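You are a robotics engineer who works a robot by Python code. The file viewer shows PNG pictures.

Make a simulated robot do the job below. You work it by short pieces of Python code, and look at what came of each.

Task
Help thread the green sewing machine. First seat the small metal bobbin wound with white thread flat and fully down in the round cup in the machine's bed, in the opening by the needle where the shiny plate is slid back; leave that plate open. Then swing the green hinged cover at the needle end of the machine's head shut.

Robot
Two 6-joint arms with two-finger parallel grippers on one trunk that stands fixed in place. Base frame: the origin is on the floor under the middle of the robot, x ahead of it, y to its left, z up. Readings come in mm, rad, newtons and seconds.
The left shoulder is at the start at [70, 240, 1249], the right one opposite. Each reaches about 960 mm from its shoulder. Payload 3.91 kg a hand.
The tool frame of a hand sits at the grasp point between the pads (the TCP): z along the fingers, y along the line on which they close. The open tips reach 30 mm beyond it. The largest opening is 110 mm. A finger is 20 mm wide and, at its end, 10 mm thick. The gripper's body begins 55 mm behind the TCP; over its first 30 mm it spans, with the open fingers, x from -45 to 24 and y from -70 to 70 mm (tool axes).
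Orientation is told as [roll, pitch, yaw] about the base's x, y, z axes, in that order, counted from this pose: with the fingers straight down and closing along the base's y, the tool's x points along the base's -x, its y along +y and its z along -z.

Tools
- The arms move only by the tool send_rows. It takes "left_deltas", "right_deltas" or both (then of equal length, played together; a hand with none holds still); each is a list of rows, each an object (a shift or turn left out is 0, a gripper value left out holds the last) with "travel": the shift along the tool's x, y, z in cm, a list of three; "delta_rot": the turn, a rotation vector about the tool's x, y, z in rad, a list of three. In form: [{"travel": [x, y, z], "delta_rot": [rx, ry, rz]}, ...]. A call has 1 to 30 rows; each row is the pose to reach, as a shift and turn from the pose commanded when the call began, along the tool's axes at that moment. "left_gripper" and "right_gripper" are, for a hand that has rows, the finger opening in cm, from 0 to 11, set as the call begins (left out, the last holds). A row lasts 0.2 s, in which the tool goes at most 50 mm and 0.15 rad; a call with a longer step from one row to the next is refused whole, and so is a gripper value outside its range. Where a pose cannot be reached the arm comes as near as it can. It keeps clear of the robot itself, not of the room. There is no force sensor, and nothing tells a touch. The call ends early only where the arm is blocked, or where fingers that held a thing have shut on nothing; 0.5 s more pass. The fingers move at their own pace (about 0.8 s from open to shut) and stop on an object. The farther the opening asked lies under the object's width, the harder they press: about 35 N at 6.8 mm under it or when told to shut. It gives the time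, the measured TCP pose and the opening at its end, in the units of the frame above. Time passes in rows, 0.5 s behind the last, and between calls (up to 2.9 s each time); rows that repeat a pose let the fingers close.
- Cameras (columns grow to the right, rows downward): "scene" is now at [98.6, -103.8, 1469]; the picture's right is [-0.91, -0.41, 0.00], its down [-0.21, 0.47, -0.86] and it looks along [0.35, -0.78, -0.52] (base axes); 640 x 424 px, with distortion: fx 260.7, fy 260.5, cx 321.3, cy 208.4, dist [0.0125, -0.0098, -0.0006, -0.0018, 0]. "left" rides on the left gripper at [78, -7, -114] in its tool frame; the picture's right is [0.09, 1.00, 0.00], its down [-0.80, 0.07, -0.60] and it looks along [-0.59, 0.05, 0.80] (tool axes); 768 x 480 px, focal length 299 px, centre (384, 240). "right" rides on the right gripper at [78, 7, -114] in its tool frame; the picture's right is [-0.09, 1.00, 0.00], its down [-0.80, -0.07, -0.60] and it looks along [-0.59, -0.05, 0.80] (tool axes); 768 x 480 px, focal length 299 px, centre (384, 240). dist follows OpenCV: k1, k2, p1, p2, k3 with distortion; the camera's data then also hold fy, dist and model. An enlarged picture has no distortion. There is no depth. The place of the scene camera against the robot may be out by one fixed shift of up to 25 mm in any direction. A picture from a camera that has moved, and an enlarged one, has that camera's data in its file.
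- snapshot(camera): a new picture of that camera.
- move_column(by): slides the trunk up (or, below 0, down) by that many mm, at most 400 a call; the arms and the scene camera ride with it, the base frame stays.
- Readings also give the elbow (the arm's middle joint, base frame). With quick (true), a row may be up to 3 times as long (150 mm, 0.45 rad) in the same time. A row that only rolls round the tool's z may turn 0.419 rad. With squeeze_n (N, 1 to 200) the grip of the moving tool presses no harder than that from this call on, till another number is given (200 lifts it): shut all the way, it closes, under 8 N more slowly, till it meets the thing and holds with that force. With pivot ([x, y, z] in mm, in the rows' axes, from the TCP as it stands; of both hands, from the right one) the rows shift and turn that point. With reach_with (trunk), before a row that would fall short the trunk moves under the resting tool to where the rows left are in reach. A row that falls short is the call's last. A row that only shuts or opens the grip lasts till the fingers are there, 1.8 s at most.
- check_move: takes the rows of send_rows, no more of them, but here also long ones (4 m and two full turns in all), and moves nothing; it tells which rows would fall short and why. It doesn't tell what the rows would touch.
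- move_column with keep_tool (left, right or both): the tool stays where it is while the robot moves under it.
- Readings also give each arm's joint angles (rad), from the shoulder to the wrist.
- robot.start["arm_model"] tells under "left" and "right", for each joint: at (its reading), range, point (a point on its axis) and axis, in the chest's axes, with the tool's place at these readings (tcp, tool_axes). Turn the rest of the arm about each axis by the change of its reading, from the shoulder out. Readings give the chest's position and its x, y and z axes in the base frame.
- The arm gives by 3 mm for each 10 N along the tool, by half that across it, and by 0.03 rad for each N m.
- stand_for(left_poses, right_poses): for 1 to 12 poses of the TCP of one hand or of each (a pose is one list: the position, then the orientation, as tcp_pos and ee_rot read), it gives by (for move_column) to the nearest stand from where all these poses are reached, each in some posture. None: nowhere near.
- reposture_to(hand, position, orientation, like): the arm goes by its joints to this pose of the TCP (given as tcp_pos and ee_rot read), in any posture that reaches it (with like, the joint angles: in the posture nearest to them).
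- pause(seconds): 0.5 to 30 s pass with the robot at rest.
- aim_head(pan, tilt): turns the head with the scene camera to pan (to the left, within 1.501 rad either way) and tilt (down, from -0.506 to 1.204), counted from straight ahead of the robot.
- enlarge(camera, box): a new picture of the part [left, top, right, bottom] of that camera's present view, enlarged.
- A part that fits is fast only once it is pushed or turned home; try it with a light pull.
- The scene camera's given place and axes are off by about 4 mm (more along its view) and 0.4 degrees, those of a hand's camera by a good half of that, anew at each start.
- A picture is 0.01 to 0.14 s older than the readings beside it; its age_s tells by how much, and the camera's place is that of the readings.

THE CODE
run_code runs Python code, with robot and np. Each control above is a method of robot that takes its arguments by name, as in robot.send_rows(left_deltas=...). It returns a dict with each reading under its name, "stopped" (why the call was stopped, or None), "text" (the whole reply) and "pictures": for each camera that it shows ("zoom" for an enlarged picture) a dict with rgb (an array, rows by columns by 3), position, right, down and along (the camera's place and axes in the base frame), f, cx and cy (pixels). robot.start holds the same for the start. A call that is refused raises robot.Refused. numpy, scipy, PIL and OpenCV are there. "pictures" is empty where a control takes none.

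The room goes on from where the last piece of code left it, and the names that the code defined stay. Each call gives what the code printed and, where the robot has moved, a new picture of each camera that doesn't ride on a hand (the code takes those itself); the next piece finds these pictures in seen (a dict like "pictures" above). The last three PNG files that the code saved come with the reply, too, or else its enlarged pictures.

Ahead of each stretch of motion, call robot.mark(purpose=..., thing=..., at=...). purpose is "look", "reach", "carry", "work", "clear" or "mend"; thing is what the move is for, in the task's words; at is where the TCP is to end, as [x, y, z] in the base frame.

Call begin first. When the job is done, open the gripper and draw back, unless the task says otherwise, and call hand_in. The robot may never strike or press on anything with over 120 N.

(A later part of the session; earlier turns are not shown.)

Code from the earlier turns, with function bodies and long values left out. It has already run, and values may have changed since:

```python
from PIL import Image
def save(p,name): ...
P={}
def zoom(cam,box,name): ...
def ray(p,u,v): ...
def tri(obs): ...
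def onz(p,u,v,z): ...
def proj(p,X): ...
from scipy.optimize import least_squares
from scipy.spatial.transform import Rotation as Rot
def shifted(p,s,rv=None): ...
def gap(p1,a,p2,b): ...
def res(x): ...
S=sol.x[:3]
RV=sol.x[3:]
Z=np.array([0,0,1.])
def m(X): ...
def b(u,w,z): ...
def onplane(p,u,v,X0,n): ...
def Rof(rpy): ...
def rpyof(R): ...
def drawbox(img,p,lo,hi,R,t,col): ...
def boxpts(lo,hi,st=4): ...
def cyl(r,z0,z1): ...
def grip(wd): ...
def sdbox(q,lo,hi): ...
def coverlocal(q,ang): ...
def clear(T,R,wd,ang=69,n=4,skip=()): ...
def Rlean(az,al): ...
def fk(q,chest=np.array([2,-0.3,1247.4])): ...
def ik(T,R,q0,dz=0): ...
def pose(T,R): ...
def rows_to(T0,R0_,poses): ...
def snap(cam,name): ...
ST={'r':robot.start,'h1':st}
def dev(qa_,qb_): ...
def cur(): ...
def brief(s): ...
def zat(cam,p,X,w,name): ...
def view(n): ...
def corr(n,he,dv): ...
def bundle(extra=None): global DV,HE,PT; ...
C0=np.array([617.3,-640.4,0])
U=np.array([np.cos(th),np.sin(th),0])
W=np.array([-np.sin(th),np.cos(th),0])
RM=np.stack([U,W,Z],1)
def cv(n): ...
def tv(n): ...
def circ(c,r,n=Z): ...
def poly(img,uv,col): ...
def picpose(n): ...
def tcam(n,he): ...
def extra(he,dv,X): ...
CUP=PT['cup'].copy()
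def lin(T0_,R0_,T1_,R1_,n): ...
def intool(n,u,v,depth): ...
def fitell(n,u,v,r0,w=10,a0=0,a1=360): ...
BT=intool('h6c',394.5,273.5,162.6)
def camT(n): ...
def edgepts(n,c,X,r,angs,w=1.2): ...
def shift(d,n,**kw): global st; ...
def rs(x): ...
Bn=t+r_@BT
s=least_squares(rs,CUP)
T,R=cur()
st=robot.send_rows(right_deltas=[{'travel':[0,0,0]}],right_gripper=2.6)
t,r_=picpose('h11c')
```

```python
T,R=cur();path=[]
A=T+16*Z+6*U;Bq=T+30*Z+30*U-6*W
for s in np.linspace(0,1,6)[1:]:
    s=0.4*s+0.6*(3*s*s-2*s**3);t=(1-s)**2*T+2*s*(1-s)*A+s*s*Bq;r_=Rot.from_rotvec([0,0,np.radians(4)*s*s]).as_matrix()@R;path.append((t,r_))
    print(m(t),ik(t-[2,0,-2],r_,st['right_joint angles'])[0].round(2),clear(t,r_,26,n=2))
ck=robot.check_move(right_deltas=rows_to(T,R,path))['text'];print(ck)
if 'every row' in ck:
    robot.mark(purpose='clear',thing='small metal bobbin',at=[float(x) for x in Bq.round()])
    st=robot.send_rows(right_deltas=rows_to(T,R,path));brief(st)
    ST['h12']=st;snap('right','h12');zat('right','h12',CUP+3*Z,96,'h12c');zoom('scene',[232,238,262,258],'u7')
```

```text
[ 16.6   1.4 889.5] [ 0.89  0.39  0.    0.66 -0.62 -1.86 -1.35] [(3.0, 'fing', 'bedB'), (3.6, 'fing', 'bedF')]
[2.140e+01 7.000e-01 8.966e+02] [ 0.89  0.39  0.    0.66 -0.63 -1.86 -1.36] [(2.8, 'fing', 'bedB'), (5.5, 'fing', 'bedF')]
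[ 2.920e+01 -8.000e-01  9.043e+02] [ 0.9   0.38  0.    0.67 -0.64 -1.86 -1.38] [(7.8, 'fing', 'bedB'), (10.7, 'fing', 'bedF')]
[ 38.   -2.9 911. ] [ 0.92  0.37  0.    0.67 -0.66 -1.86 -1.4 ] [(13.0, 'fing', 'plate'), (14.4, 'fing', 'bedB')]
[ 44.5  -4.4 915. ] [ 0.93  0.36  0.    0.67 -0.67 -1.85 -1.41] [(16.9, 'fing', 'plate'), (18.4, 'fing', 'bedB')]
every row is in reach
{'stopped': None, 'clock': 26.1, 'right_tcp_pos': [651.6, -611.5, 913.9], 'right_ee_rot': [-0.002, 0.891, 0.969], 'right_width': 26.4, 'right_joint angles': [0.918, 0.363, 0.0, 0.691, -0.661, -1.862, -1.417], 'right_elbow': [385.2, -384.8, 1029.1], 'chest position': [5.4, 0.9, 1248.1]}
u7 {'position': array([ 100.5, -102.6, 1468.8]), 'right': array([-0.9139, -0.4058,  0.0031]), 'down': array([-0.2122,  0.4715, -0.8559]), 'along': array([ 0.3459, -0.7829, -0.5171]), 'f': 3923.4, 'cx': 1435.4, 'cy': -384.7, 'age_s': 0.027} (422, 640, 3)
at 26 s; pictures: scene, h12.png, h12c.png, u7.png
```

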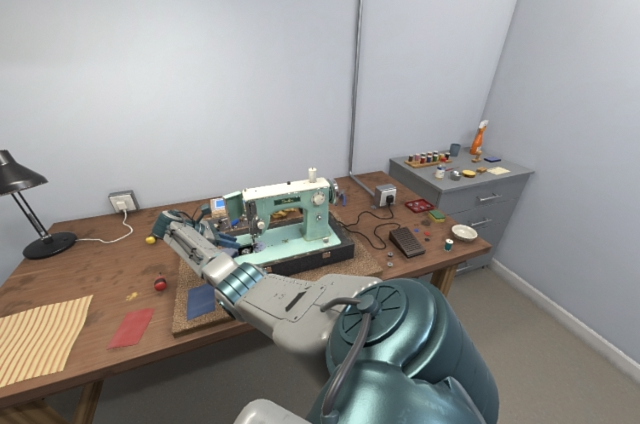

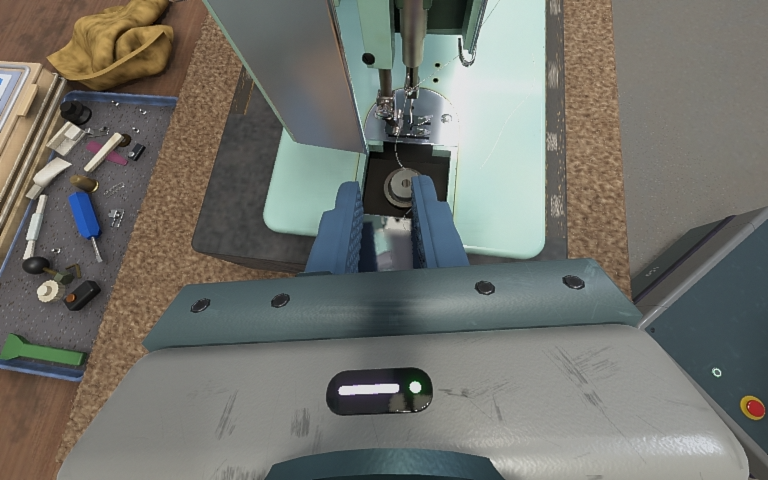

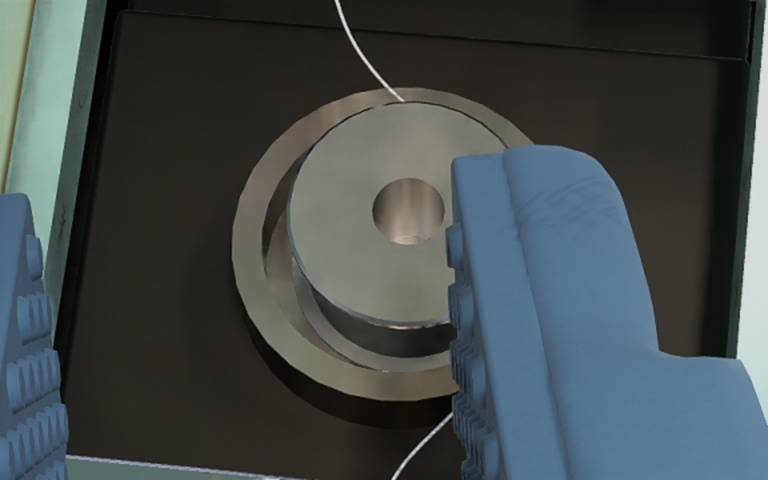

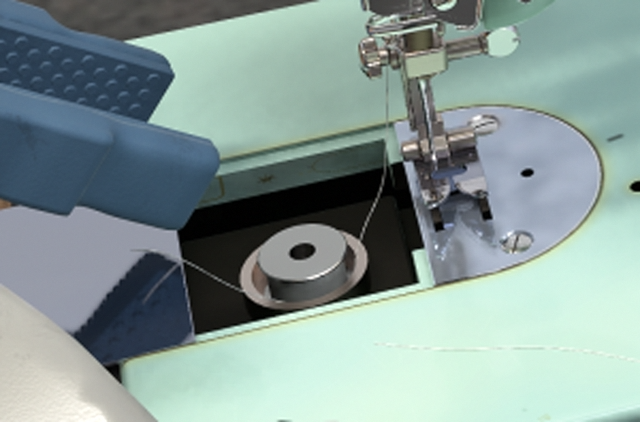

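```python
c1=cv('h1b');tip=PT['covertip']
s=least_squares(lambda z:proj(c1,np.r_[tip[:2],z])-[216,144],[1070]);ztop=s.x[0];print(ztop,s.fun)
for n_,uv in {'freetop':(216,144),'hingetop':(438,102),'outerhinge':(404,45),'outerfree':(188,84)}.items(): print(n_,m(onz(c1,*uv,ztop)))
print('hinge knuckle',m(onz(c1,432,123,ztop-10)))
print('head corner',m(tri([(c1,449,301),(cv('h2b'),431,45)])[0]))
print('outer free bottom',m(tri([(c1,80,342),(camT('h12'),294,142)])[0]),'tip now',proj(camT('h12'),tip))
HINGE=np.array([-22.5,-31,0.]);CL,CT=56.5,20.
gf=grip(0)['fing']
def covd(T,R,a): return sdbox(coverlocal((gf@R.T+T-C0)@RM,a),(0,0,953),(CL,CT,1072)).min()
tipc=np.array([10,0,30.])
def contact(a,az,al,e0,z=1005):
    R=Rlean(az,al);ar=np.radians(a);e=np.array([np.sin(ar),np.cos(ar),0]);n=np.array([np.cos(ar),-np.sin(ar),0])
    for d in np.arange(50,15,-0.1):
        X=HINGE+e0*e+d*n;T=b(X[0],X[1],z)-R@tipc
        if covd(T,R,a)<=0: return T,R,RM@n
q=np.array(st['right_joint angles'])
for a in(69,60,50,40,30,20,10,0):
    T,R,n=contact(a,64,56,40-4*(69-a)/69,1000);q,e,pp=ik(T-[2,0,-2],R,q);print(a,m(T+R@tipc),q.round(2),e,clear(T,R,0,ang=a,n=3))
```

```text
1072.2431949427219 [0.34051515 0.16603888]
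freetop [  29.4  -11.  1072.2]
hingetop [ -22.1  -31.4 1072.2]
outerhinge [ -15.4  -50.7 1072.2]
outerfree [  36.5  -30.8 1072.2]
hinge knuckle [ -26.5  -36.2 1062.2]
head corner [ -23.1   26.1 1068.1]
outer free bottom [ 36.1 -30.5 966.2] tip now [364.3502717 151.5384912]
69 [  25.6  -44.6 1000. ] [ 1.01  0.36  0.    0.74 -0.81 -1.83 -1.64] 0.0 [(-1.1, 'fing', 'cover'), (43.5, 'fing', 'head'), (46.6, 'rail', 'cover')]
60 [  26.6  -37.1 1000. ] [ 0.98  0.36  0.    0.79 -0.81 -1.86 -1.66] 0.0 [(-1.0, 'fing', 'cover'), (44.4, 'fing', 'head'), (47.7, 'rail', 'cover')]
50 [  26.1  -28.4 1000. ] [ 0.95  0.36  0.    0.85 -0.81 -1.89 -1.67] 0.0 [(-1.0, 'fing', 'cover'), (43.9, 'fing', 'head'), (49.4, 'rail', 'cover')]
40 [  24.  -20. 1000.] [ 0.92  0.36  0.    0.91 -0.81 -1.91 -1.69] 0.0 [(-1.0, 'fing', 'cover'), (41.8, 'fing', 'head'), (51.1, 'rail', 'cover')]
30 [  20.2  -12.1 1000. ] [ 0.89  0.37  0.    0.96 -0.8  -1.94 -1.71] 0.0 [(-1.0, 'fing', 'cover'), (38.0, 'fing', 'head'), (53.1, 'rail', 'cover')]
20 [  14.8   -5.  1000. ] [ 0.87  0.37  0.    1.01 -0.8  -1.96 -1.72] 0.0 [(-1.1, 'fing', 'cover'), (32.6, 'fing', 'head'), (47.3, 'fing', 'lever')]
10 [8.3e+00 7.0e-01 1.0e+03] [ 0.84  0.38  0.    1.06 -0.79 -1.97 -1.74] 0.0 [(-1.0, 'fing', 'cover'), (26.1, 'fing', 'head'), (39.0, 'fing', 'lever')]
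0 [7.e-01 5.e+00 1.e+03] [ 0.82  0.4   0.    1.1  -0.78 -1.99 -1.75] 0.0 [(-1.0, 'fing', 'cover'), (18.5, 'fing', 'head'), (30.4, 'fing', 'lever')]
at 26 s; pictures: none, as the robot has not moved
```

```python
AZ,AL=67,62
push=[]
for a in np.linspace(69,0,10):
    T,R,n=contact(a,AZ,AL,41-5*(69-a)/69,998);push.append((T,R,n,a))
Tpre=push[0][0]+9*push[0][2];Rpre=push[0][1]
Tc,Rc_=cur();X0=Tc+Rc_@tipc;X2=Tpre+Rpre@tipc;X1=b(33,-62,922)
app=[];q=np.array(st['right_joint angles'])
for s in np.linspace(0,1,9)[1:]:
    s=0.4*s+0.6*(3*s*s-2*s**3);X=(1-s)**2*X0+2*s*(1-s)*X1+s*s*X2;R=Rlean(55.5+(AZ-55.5)*(1-(1-s)**2.5),51+(AL-51)*s**1.5);T=X-R@tipc;app.append((T,R))
    q,e,pp=ik(T-[2,0,-2],R,q);print(m(X),q.round(2),e,clear(T,R,26 if s<0.55 else 0,n=2))
for T,R,n,a in push:
    q,e,pp=ik(T-[2,0,-2],R,q);print(round(a),m(T+R@tipc),q.round(2),e,clear(T,R,0,ang=a,n=2)[1])
print(robot.check_move(right_deltas=rows_to(Tc,Rc_,app+[p[:2] for p in push]))['text'])
```

```text
[ 18.1 -17.  906.1] [ 0.94  0.36  0.    0.66 -0.67 -1.82 -1.43] 0.0 [(19.0, 'fing', 'plate'), (20.5, 'fing', 'bedB')]
[ 21.5 -27.4 912.4] [ 0.95  0.36  0.    0.64 -0.7  -1.79 -1.47] 0.0 [(21.4, 'fing', 'cover'), (25.1, 'fing', 'plate')]
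[ 25.  -38.  922.4] [ 0.97  0.35  0.    0.63 -0.73 -1.75 -1.5 ] 0.0 [(13.8, 'fing', 'cover'), (34.9, 'fing', 'plate')]
[ 27.8 -46.5 936.2] [ 0.98  0.35  0.    0.62 -0.77 -1.73 -1.54] 0.0 [(5.0, 'fing', 'cover'), (39.2, 'fing', 'guide')]
[ 29.6 -51.9 952.9] [ 1.    0.35  0.    0.63 -0.81 -1.73 -1.57] 0.0 [(7.2, 'fing', 'cover'), (48.2, 'fing', 'head')]
[ 30.3 -54.1 970.7] [ 1.    0.34  0.    0.65 -0.85 -1.74 -1.6 ] 0.0 [(9.3, 'fing', 'cover'), (49.3, 'fing', 'head')]
[ 30.2 -53.8 986.8] [ 1.    0.34  0.    0.68 -0.89 -1.75 -1.62] 0.0 [(9.0, 'fing', 'cover'), (49.1, 'fing', 'head')]
[ 29.8 -52.8 998. ] [ 1.    0.34  0.    0.7  -0.92 -1.77 -1.65] 0.0 [(7.9, 'fing', 'cover'), (48.5, 'fing', 'head')]
69 [ 26.6 -44.4 998. ] [ 0.96  0.34  0.    0.77 -0.91 -1.79 -1.67] 0.0 (44.0, 'fing', 'head')
61 [ 27.3 -37.8 998. ] [ 0.94  0.34  0.    0.81 -0.91 -1.81 -1.68] 0.0 (44.6, 'fing', 'head')
54 [ 27.2 -31.2 998. ] [ 0.92  0.34  0.    0.86 -0.91 -1.83 -1.7 ] 0.0 (44.5, 'fing', 'head')
46 [ 26.1 -24.7 998. ] [ 0.9   0.34  0.    0.9  -0.91 -1.85 -1.71] 0.0 (43.4, 'fing', 'head')
38 [ 24.  -18.3 998. ] [ 0.87  0.34  0.    0.94 -0.91 -1.87 -1.73] 0.0 (41.3, 'fing', 'head')
31 [ 21.  -12.4 998. ] [ 0.85  0.34  0.    0.98 -0.9  -1.88 -1.74] 0.0 (38.3, 'fing', 'head')
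23 [ 17.1  -6.9 998. ] [ 0.83  0.35  0.    1.02 -0.9  -1.9  -1.75] 0.0 (34.4, 'fing', 'head')
15 [ 12.4  -2.1 998. ] [ 0.81  0.36  0.    1.06 -0.89 -1.91 -1.77] 0.0 (29.7, 'fing', 'head')
8 [  7.1   1.9 998. ] [ 0.79  0.36  0.    1.09 -0.89 -1.92 -1.78] 0.0 (24.4, 'fing', 'head')
0 [  1.1   5.  998. ] [ 0.77  0.37  0.    1.12 -0.88 -1.93 -1.78] 0.0 (18.4, 'fing', 'head')
every row is in reach
at 26 s; pictures: scene
```

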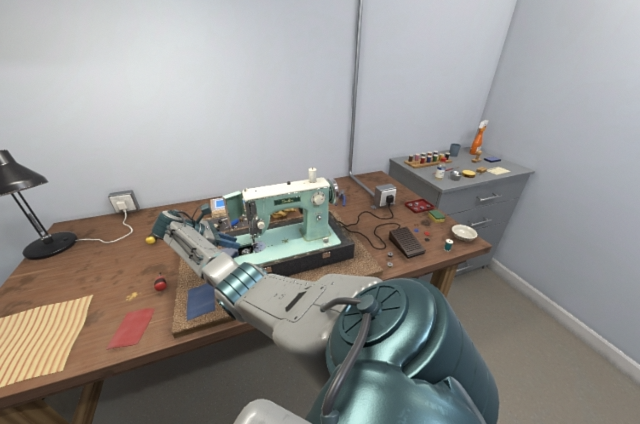

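```python
X1=b(33,-66,912);app=[]
for s in np.linspace(0,1,10)[1:]:
    s=0.4*s+0.6*(3*s*s-2*s**3);X=(1-s)**2*X0+2*s*(1-s)*X1+s*s*X2;R=Rlean(55.5+(AZ-55.5)*(1-(1-s)**2.5),51+(AL-51)*s**1.5);T=X-R@tipc;app.append((T,R))
    print(clear(T,R,26 if s<0.55 else 0,n=1))
ck=robot.check_move(right_deltas=rows_to(Tc,Rc_,app))['text'];print(ck)
if 'every row' in ck:
    robot.mark(purpose='reach',thing='green hinged cover',at=[float(x) for x in Tpre.round()])
    st=robot.send_rows(right_deltas=rows_to(Tc,Rc_,app),right_gripper=0);brief(st);print(Tpre,rpyof(Rpre))
    ST['h13']=st;snap('right','h13');zoom('scene',[200,180,290,240],'u8')
```

```text
[(17.3, 'fing', 'plate')]
[(20.7, 'fing', 'plate')]
[(19.7, 'fing', 'cover')]
[(11.7, 'fing', 'cover')]
[(7.1, 'fing', 'cover')]
[(9.0, 'fing', 'cover')]
[(9.8, 'fing', 'cover')]
[(9.3, 'fing', 'cover')]
[(7.9, 'fing', 'cover')]
every row is in reach
{'stopped': None, 'clock': 28.5, 'right_tcp_pos': [688.6, -627.3, 1002.9], 'right_ee_rot': [-0.004, 1.084, 1.17], 'right_width': 0.0, 'right_joint angles': [0.993, 0.342, 0.0, 0.723, -0.916, -1.77, -1.653], 'right_elbow': [403.1, -377.2, 1052.9], 'chest position': [5.3, 0.8, 1248.1]}
[ 687.97489394 -627.66798083 1003.25467095] [0.         1.08210414 1.1693706 ]
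u8 {'position': array([ 100.4, -102.7, 1468.8]), 'right': array([-0.9139, -0.4059,  0.003 ]), 'down': array([-0.2122,  0.4716, -0.8559]), 'along': array([ 0.346 , -0.7828, -0.5171]), 'f': 1833.8, 'cx': 854.5, 'cy': 199.7, 'age_s': 0.041} (422, 640, 3)
at 28 s; pictures: scene, h13.png, u8.png
```

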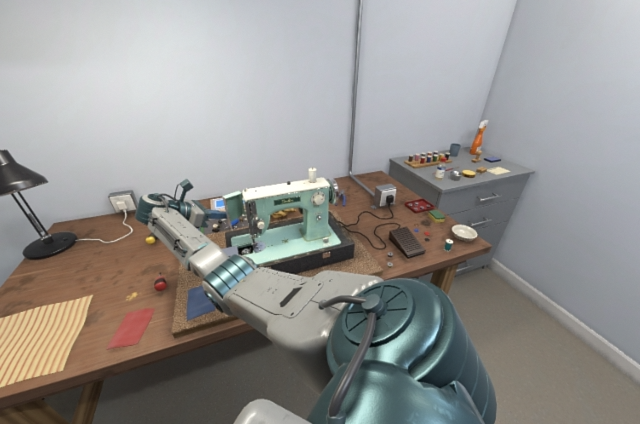

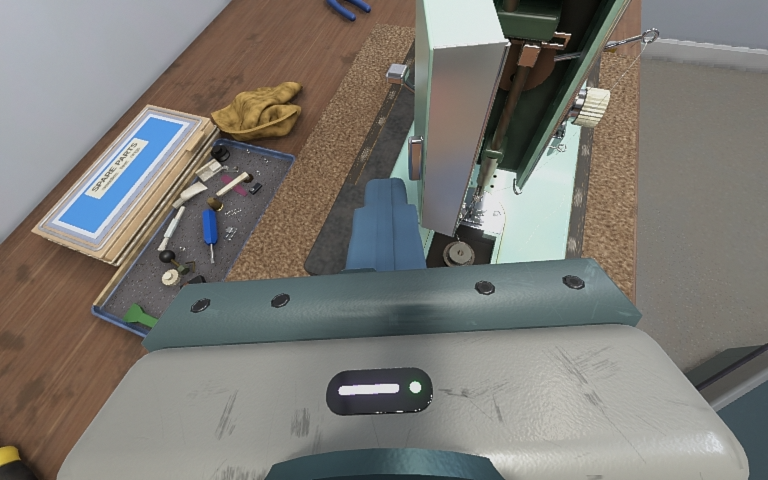

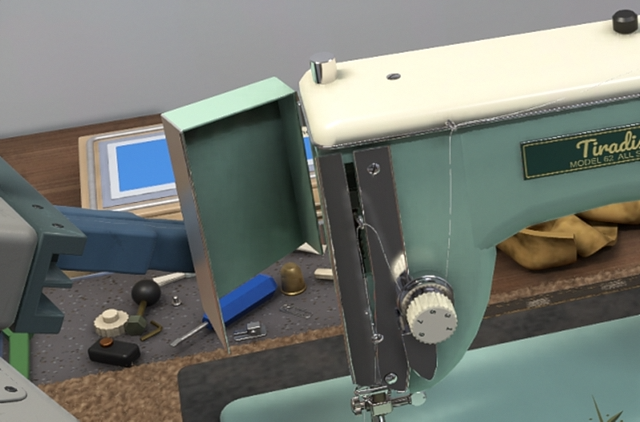

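```python
zoom('right',[340,110,532,230],'h13a')
c=camT('h13')
for nm,o in (('top',[(c,416,140),(camT('h3'),561,66)]),('bot',[(c,416,178),(camT('h3'),539,104),(camT('h7'),616,57)])):
    X,e=tri(o);print(nm,m(X),coverlocal(m(X)[None],69).round(1),e)
```

```text
h13a {'position': array([ 705.9, -564.1, 1126.1]), 'right': array([-0.9024,  0.4237, -0.0792]), 'down': array([ 0.4143,  0.8019, -0.4303]), 'along': array([-0.1188, -0.4212, -0.8992]), 'f': 1195.1, 'cx': 176.0, 'cy': 520.0, 'age_s': 0.02} (480, 768, 3)
top [  27.5  -35.4 1028.1] [[  45.1   22.  1028.1]] [0.2, 0.2]
bot [  30.9  -34.4 1006.9] [[  48.6   22.3 1006.9]] [0.3, 0.4, 0.6]
at 28 s; pictures: h13a.png
```

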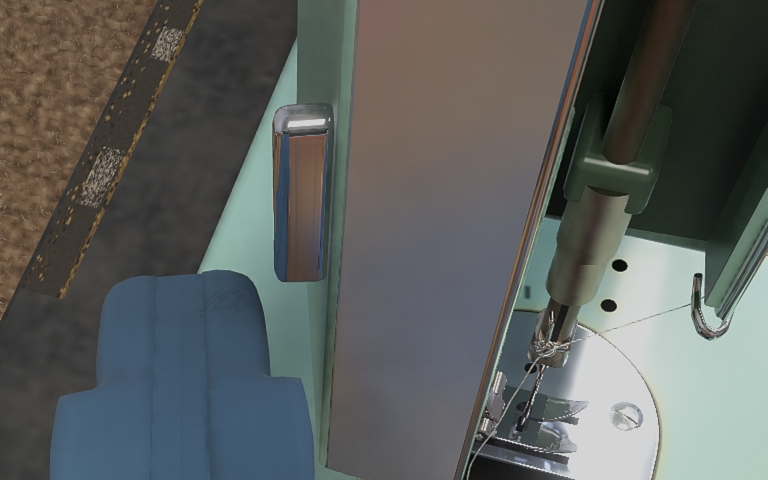

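```python
Tc,Rc_=cur();path=[]
for a in(69,63,55,46,37,28,20,13,7,3,0):
    T,R,n=contact(a,AZ,AL,41-5*(69-a)/69,991);path.append((T,R))
path.append((T-1.0*U,R))
ck=robot.check_move(right_deltas=rows_to(Tc,Rc_,path))['text'];print(ck)
if 'every row' in ck:
    robot.mark(purpose='work',thing='green hinged cover',at=[float(x) for x in path[-1][0].round()])
    st=robot.send_rows(right_deltas=rows_to(Tc,Rc_,path));brief(st);print(path[-1][0],(cur()[0]-path[-1][0])@RM)
    ST['h14']=st;snap('right','h14');zoom('right',[290,10,610,210],'h14a');zoom('scene',[215,182,290,242],'u9')
```

```text
every row is in reach
{'stopped': None, 'clock': 31.1, 'right_tcp_pos': [627.7, -607.9, 996.9], 'right_ee_rot': [-0.004, 1.086, 1.168], 'right_width': 0.0, 'right_joint angles': [0.763, 0.375, 0.0, 1.127, -0.876, -1.923, -1.777], 'right_elbow': [349.3, -389.8, 984.8], 'chest position': [5.1, 0.5, 1248.3]}
[ 626.00056692 -608.10771168  996.25467095] [ 1.34301358 -1.06185285  0.64532905]
h14a {'position': array([ 645.5, -545.1, 1119.8]), 'right': array([-0.9022,  0.4241, -0.0794]), 'down': array([ 0.4146,  0.8012, -0.4315]), 'along': array([-0.1195, -0.4222, -0.8986]), 'f': 717.0, 'cx': 225.6, 'cy': 552.0, 'age_s': 0.017} (480, 768, 3)
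u9 {'position': array([ 100.8, -102.2, 1468.8]), 'right': array([-0.9138, -0.406 ,  0.0033]), 'down': array([-0.2125,  0.4712, -0.856 ]), 'along': array([ 0.346 , -0.783 , -0.5169]), 'f': 1836.5, 'cx': 803.1, 'cy': 185.7, 'age_s': 0.037} (422, 640, 3)
at 31 s; pictures: scene, h14.png, h14a.png, u9.png
```

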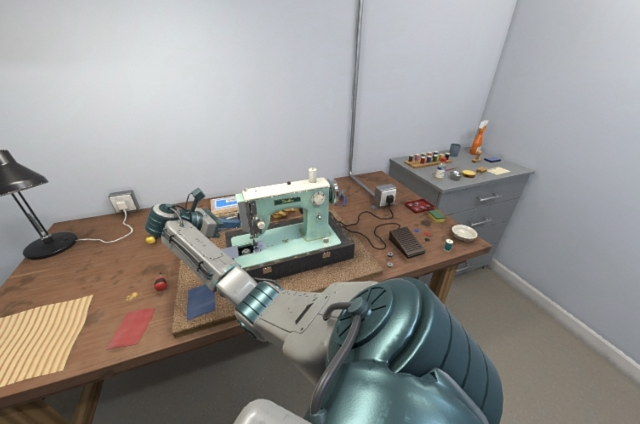

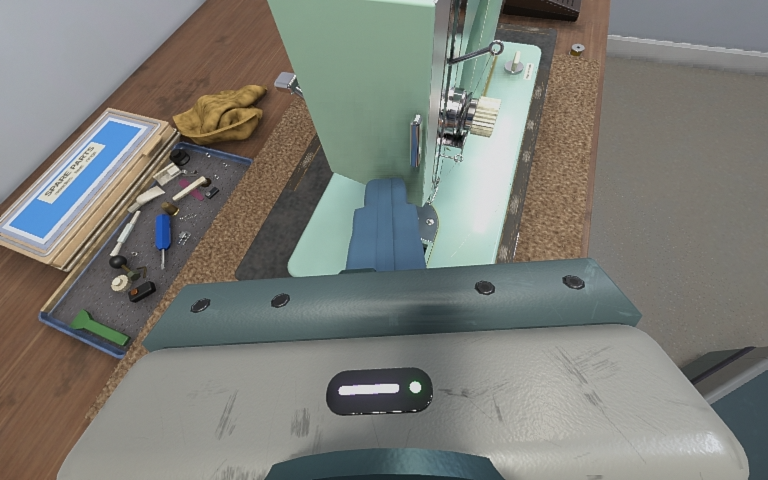

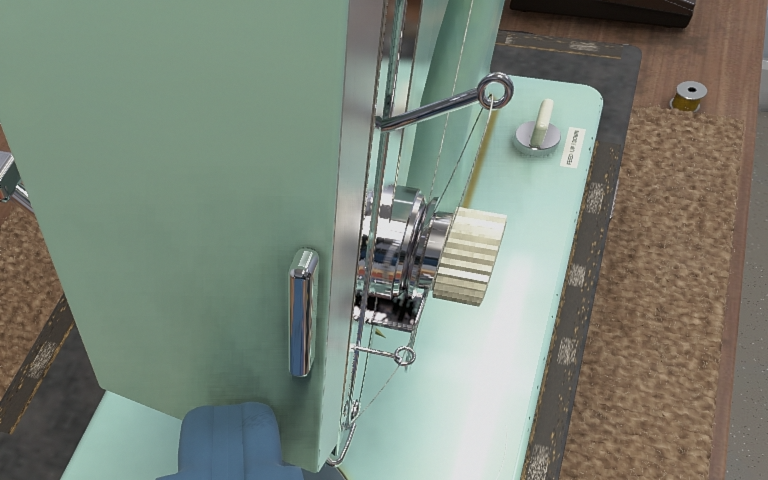

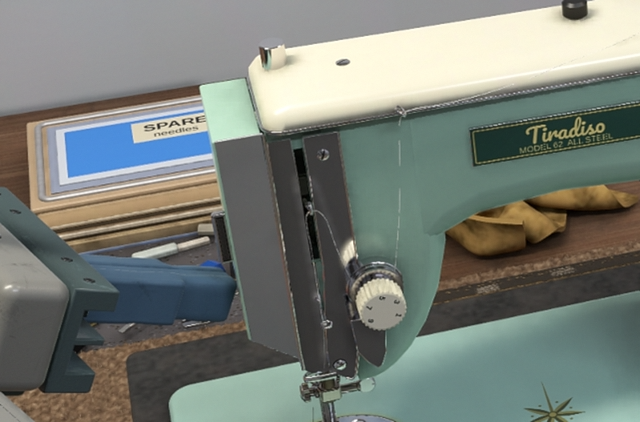

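```python
zoom('scene',[234,188,264,208],'v1');zoom('scene',[234,210,270,234],'v2')
c=camT('h14a')
a_=onz(c,102,389,966);b_=onz(c,317,472,966);print(m(a_),m(b_),np.degrees(np.arctan2((b_-a_)@U,(b_-a_)@W)))
```

```text
v1 {'position': array([ 100.8, -102.2, 1468.8]), 'right': array([-0.9138, -0.406 ,  0.0033]), 'down': array([-0.2125,  0.4712, -0.856 ]), 'along': array([ 0.346 , -0.783 , -0.5169]), 'f': 3923.4, 'cx': 1404.7, 'cy': 367.3, 'age_s': 0.037} (422, 640, 3)
v2 {'position': array([ 100.8, -102.2, 1468.8]), 'right': array([-0.9138, -0.406 ,  0.0033]), 'down': array([-0.2125,  0.4712, -0.856 ]), 'along': array([ 0.346 , -0.783 , -0.5169]), 'f': 3923.4, 'cx': 1359.9, 'cy': 6.3, 'age_s': 0.037} (422, 640, 3)
[-12.8 -38.6 966. ] [ -4.2  24.7 966. ] 7.82219021924769
at 31 s; pictures: v1.png, v2.png
```

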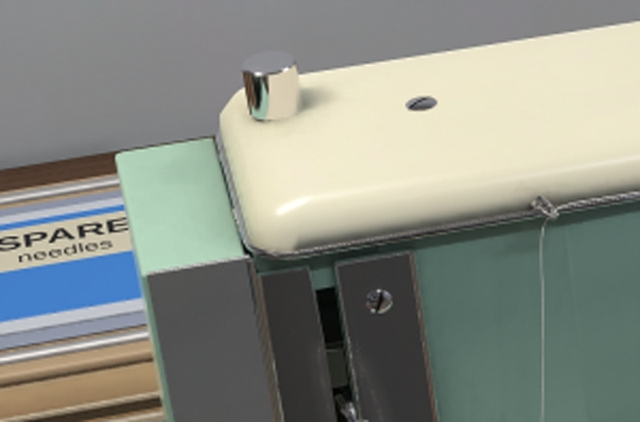

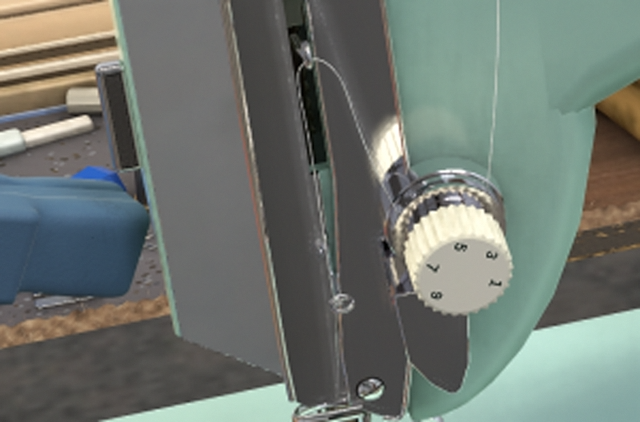

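```python
c=shifted(P['v1'],S,RV)
for p0,p1 in(((116,153),(143,276)),((215,137),(249,258))):
    a_=onz(c,*p0,1074);b_=onz(c,*p1,1074);print(m(a_),m(b_),np.degrees(np.arctan2((b_-a_)@U,(b_-a_)@W)))
Tc,Rc_=cur();A=Tc+60*U+15*W;Bq=Tc+115*U+75*W;path=[];q=np.array(st['right_joint angles'])
for s in(0.08,0.22,0.4,0.6,0.79,0.93,1):
    t=(1-s)**2*Tc+2*s*(1-s)*A+s*s*Bq;R=Rlean(AZ+18*s,AL);path.append((t,R));q,e,pp=ik(t-[2,0,-2],R,q);print(t.round(),q.round(2),e,pp[3].round(),clear(t,R,min(110,220*s),ang=0,n=1))
ck=robot.check_move(right_deltas=rows_to(Tc,Rc_,path))['text'];print(ck)
if 'every row' in ck:
    robot.mark(purpose='clear',thing='green hinged cover',at=[float(x) for x in Bq.round()])
    st=robot.send_rows(right_deltas=rows_to(Tc,Rc_,path),right_gripper=11);brief(st)
    ST['h15']=st;snap('right','h15');zat('right','h15',CUP+3*Z,112,'h15c');zoom('scene',[205,180,330,270],'v3')
```

```text
[  -1.8  -24.9 1074. ] [  -1.5   30.3 1074. ] 0.3929895245630538
[ -22.1  -25.  1074. ] [ -22.1   30.3 1074. ] 0.05793684846916762
[ 633. -599.  997.] [ 0.77  0.36  0.    1.12 -0.89 -1.91 -1.78] 0.0 [ 352. -382.  987.] [(5.4, 'fing', 'cover')]
[ 640. -583.  997.] [ 0.76  0.33  0.    1.14 -0.9  -1.9  -1.81] 0.0 [ 352. -371.  982.] [(20.4, 'fing', 'cover')]
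[ 647. -561.  997.] [ 0.75  0.29  0.    1.19 -0.93 -1.88 -1.84] 0.0 [ 352. -356.  974.] [(44.3, 'fing', 'cover')]
[ 653. -534.  997.] [ 0.73  0.24  0.    1.24 -0.96 -1.86 -1.88] 0.0 [ 349. -338.  964.] [(70.6, 'fing', 'cover')]
[ 655. -506.  997.] [ 0.7   0.19  0.    1.3  -0.99 -1.85 -1.92] 0.0 [ 345. -318.  954.] [(94.5, 'fing', 'cover')]
[ 656. -485.  997.] [ 0.68  0.15  0.    1.34 -1.02 -1.84 -1.95] 0.0 [ 341. -303.  947.] [(113.5, 'fing', 'cover')]
[ 655. -473.  997.] [ 0.67  0.13  0.    1.37 -1.03 -1.83 -1.97] 0.0 [ 338. -294.  943.] [(117.2, 'fing', 'caseF')]
every row is in reach
{'stopped': None, 'clock': 32.9, 'right_tcp_pos': [652.6, -474.3, 998.7], 'right_ee_rot': [0.005, 1.075, 1.483], 'right_width': 109.9, 'right_joint angles': [0.668, 0.136, 0.0, 1.384, -1.026, -1.845, -1.977], 'right_elbow': [336.7, -294.6, 939.9], 'chest position': [3.6, 0.7, 1247.7]}
v3 {'position': array([ 100. , -101.8, 1468.9]), 'right': array([-0.9139, -0.4058,  0.003 ]), 'down': array([-0.212 ,  0.4711, -0.8562]), 'along': array([ 0.3461, -0.7832, -0.5166]), 'f': 1222.6, 'cx': 570.8, 'cy': 133.1, 'age_s': 0.018} (422, 640, 3)
at 33 s; pictures: scene, h15.png, h15c.png, v3.png
```

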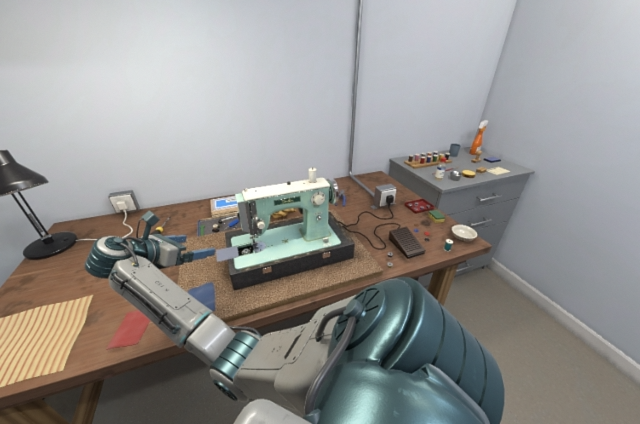

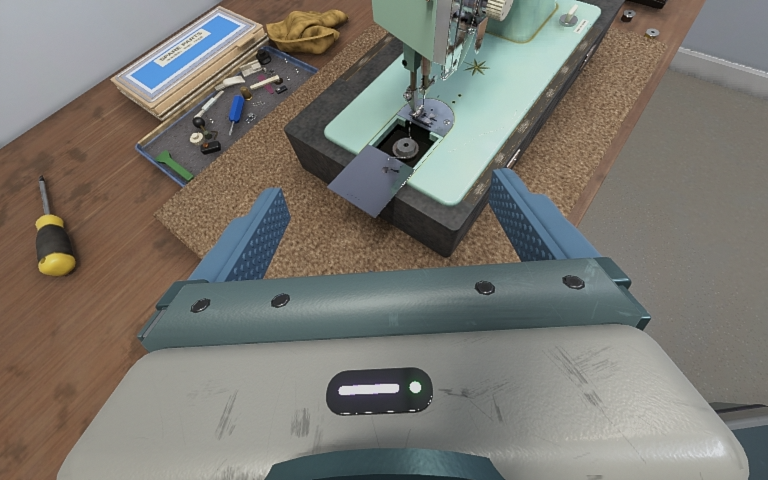

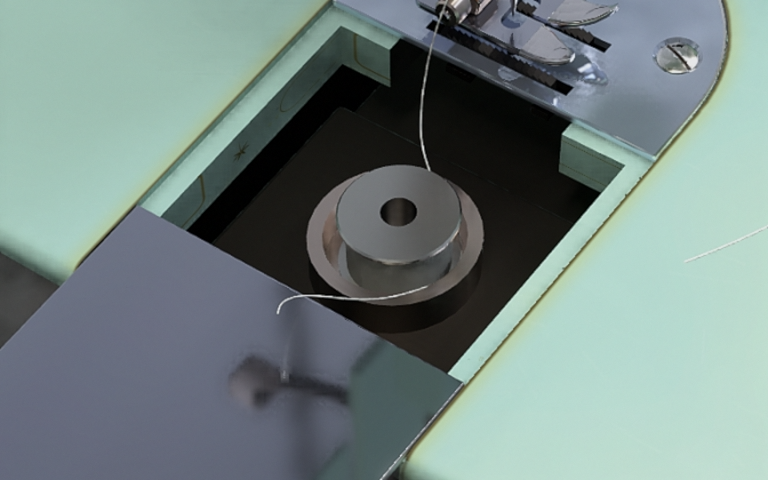

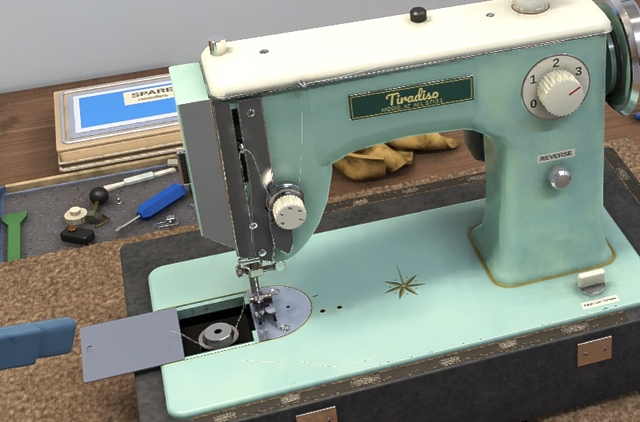

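```python
c=camT('h15c')
uv=[(306,240),(315,207),(340,182),(455,185),(476,210),(484,238),(470,273),(440,296),(395,305),(350,296),(320,273)]
s=least_squares(rs,CUP);print('rim',s.x,np.abs(s.fun).max())
cen=s.x[:2]+(-0.3*U+0.9*W)[:2]
f=least_squares(lambda z:proj(c,np.r_[cen,z])-[398,211],[864]);print('top above rim',f.x-s.x[2],f.fun)
img=P['h15c']['rgb'].copy();poly(img,proj(c,circ(onz(c,398,211,f.x[0]),10)),(0,255,0));poly(img,proj(c,circ(s.x,14.45)),(255,0,0))
im2=P['h4b']['rgb'].copy();poly(im2,proj(cv('h4b'),circ(CUP-5.5*Z,11.8)),(0,255,0))
Image.fromarray(np.hstack([img[130:350,280:520],im2[55:275,355:595]])).resize((1200,550),Image.LANCZOS).save('a.png')
zoom('scene',[232,188,268,212],'v4');
```

```text
rim [ 617.06134009 -640.60601996  859.59414918] 0.3366099448177753
top above rim [5.75960946] [ 1.53055433 -0.02031705]
v4 {'position': array([ 100. , -101.8, 1468.9]), 'right': array([-0.9139, -0.4058,  0.003 ]), 'down': array([-0.212 ,  0.4711, -0.8562]), 'along': array([ 0.3461, -0.7832, -0.5166]), 'f': 3923.4, 'cx': 1390.0, 'cy': 337.8, 'age_s': 0.018} (422, 640, 3)
at 33 s; pictures: a.png, v4.png
```

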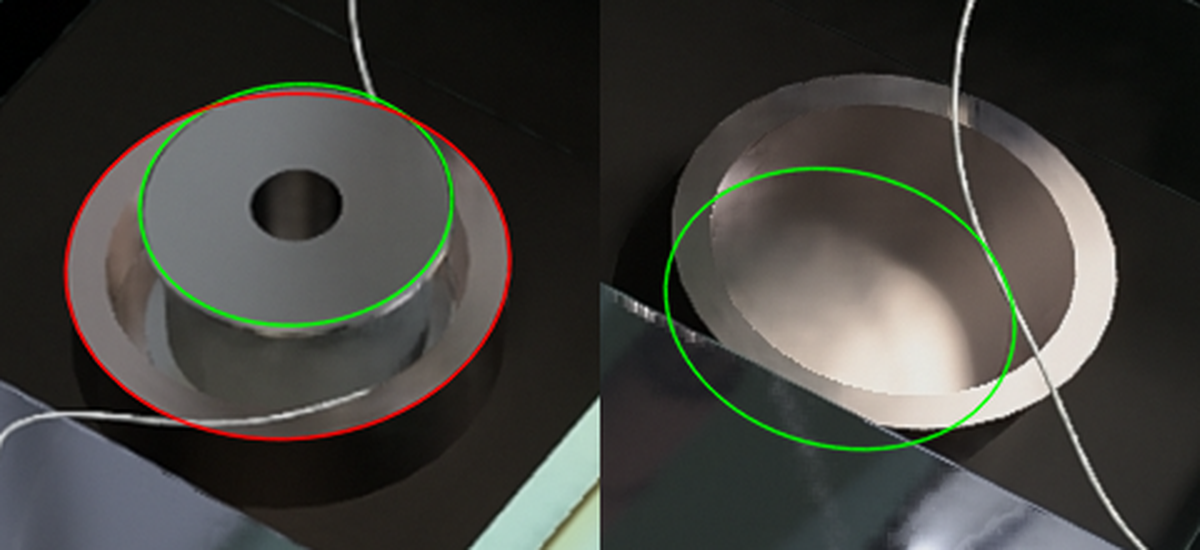

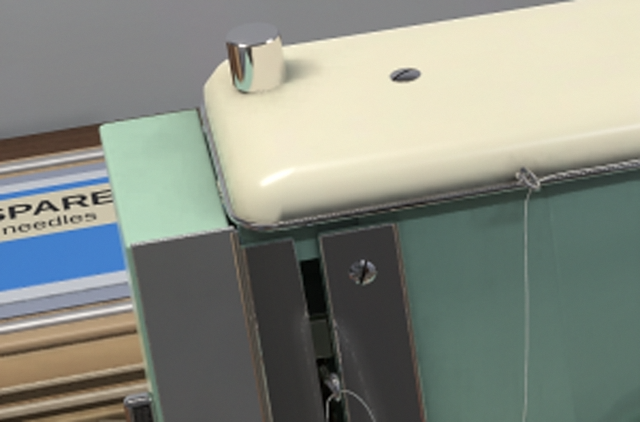

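Request:
hand_in()

```text
Handed in.
```

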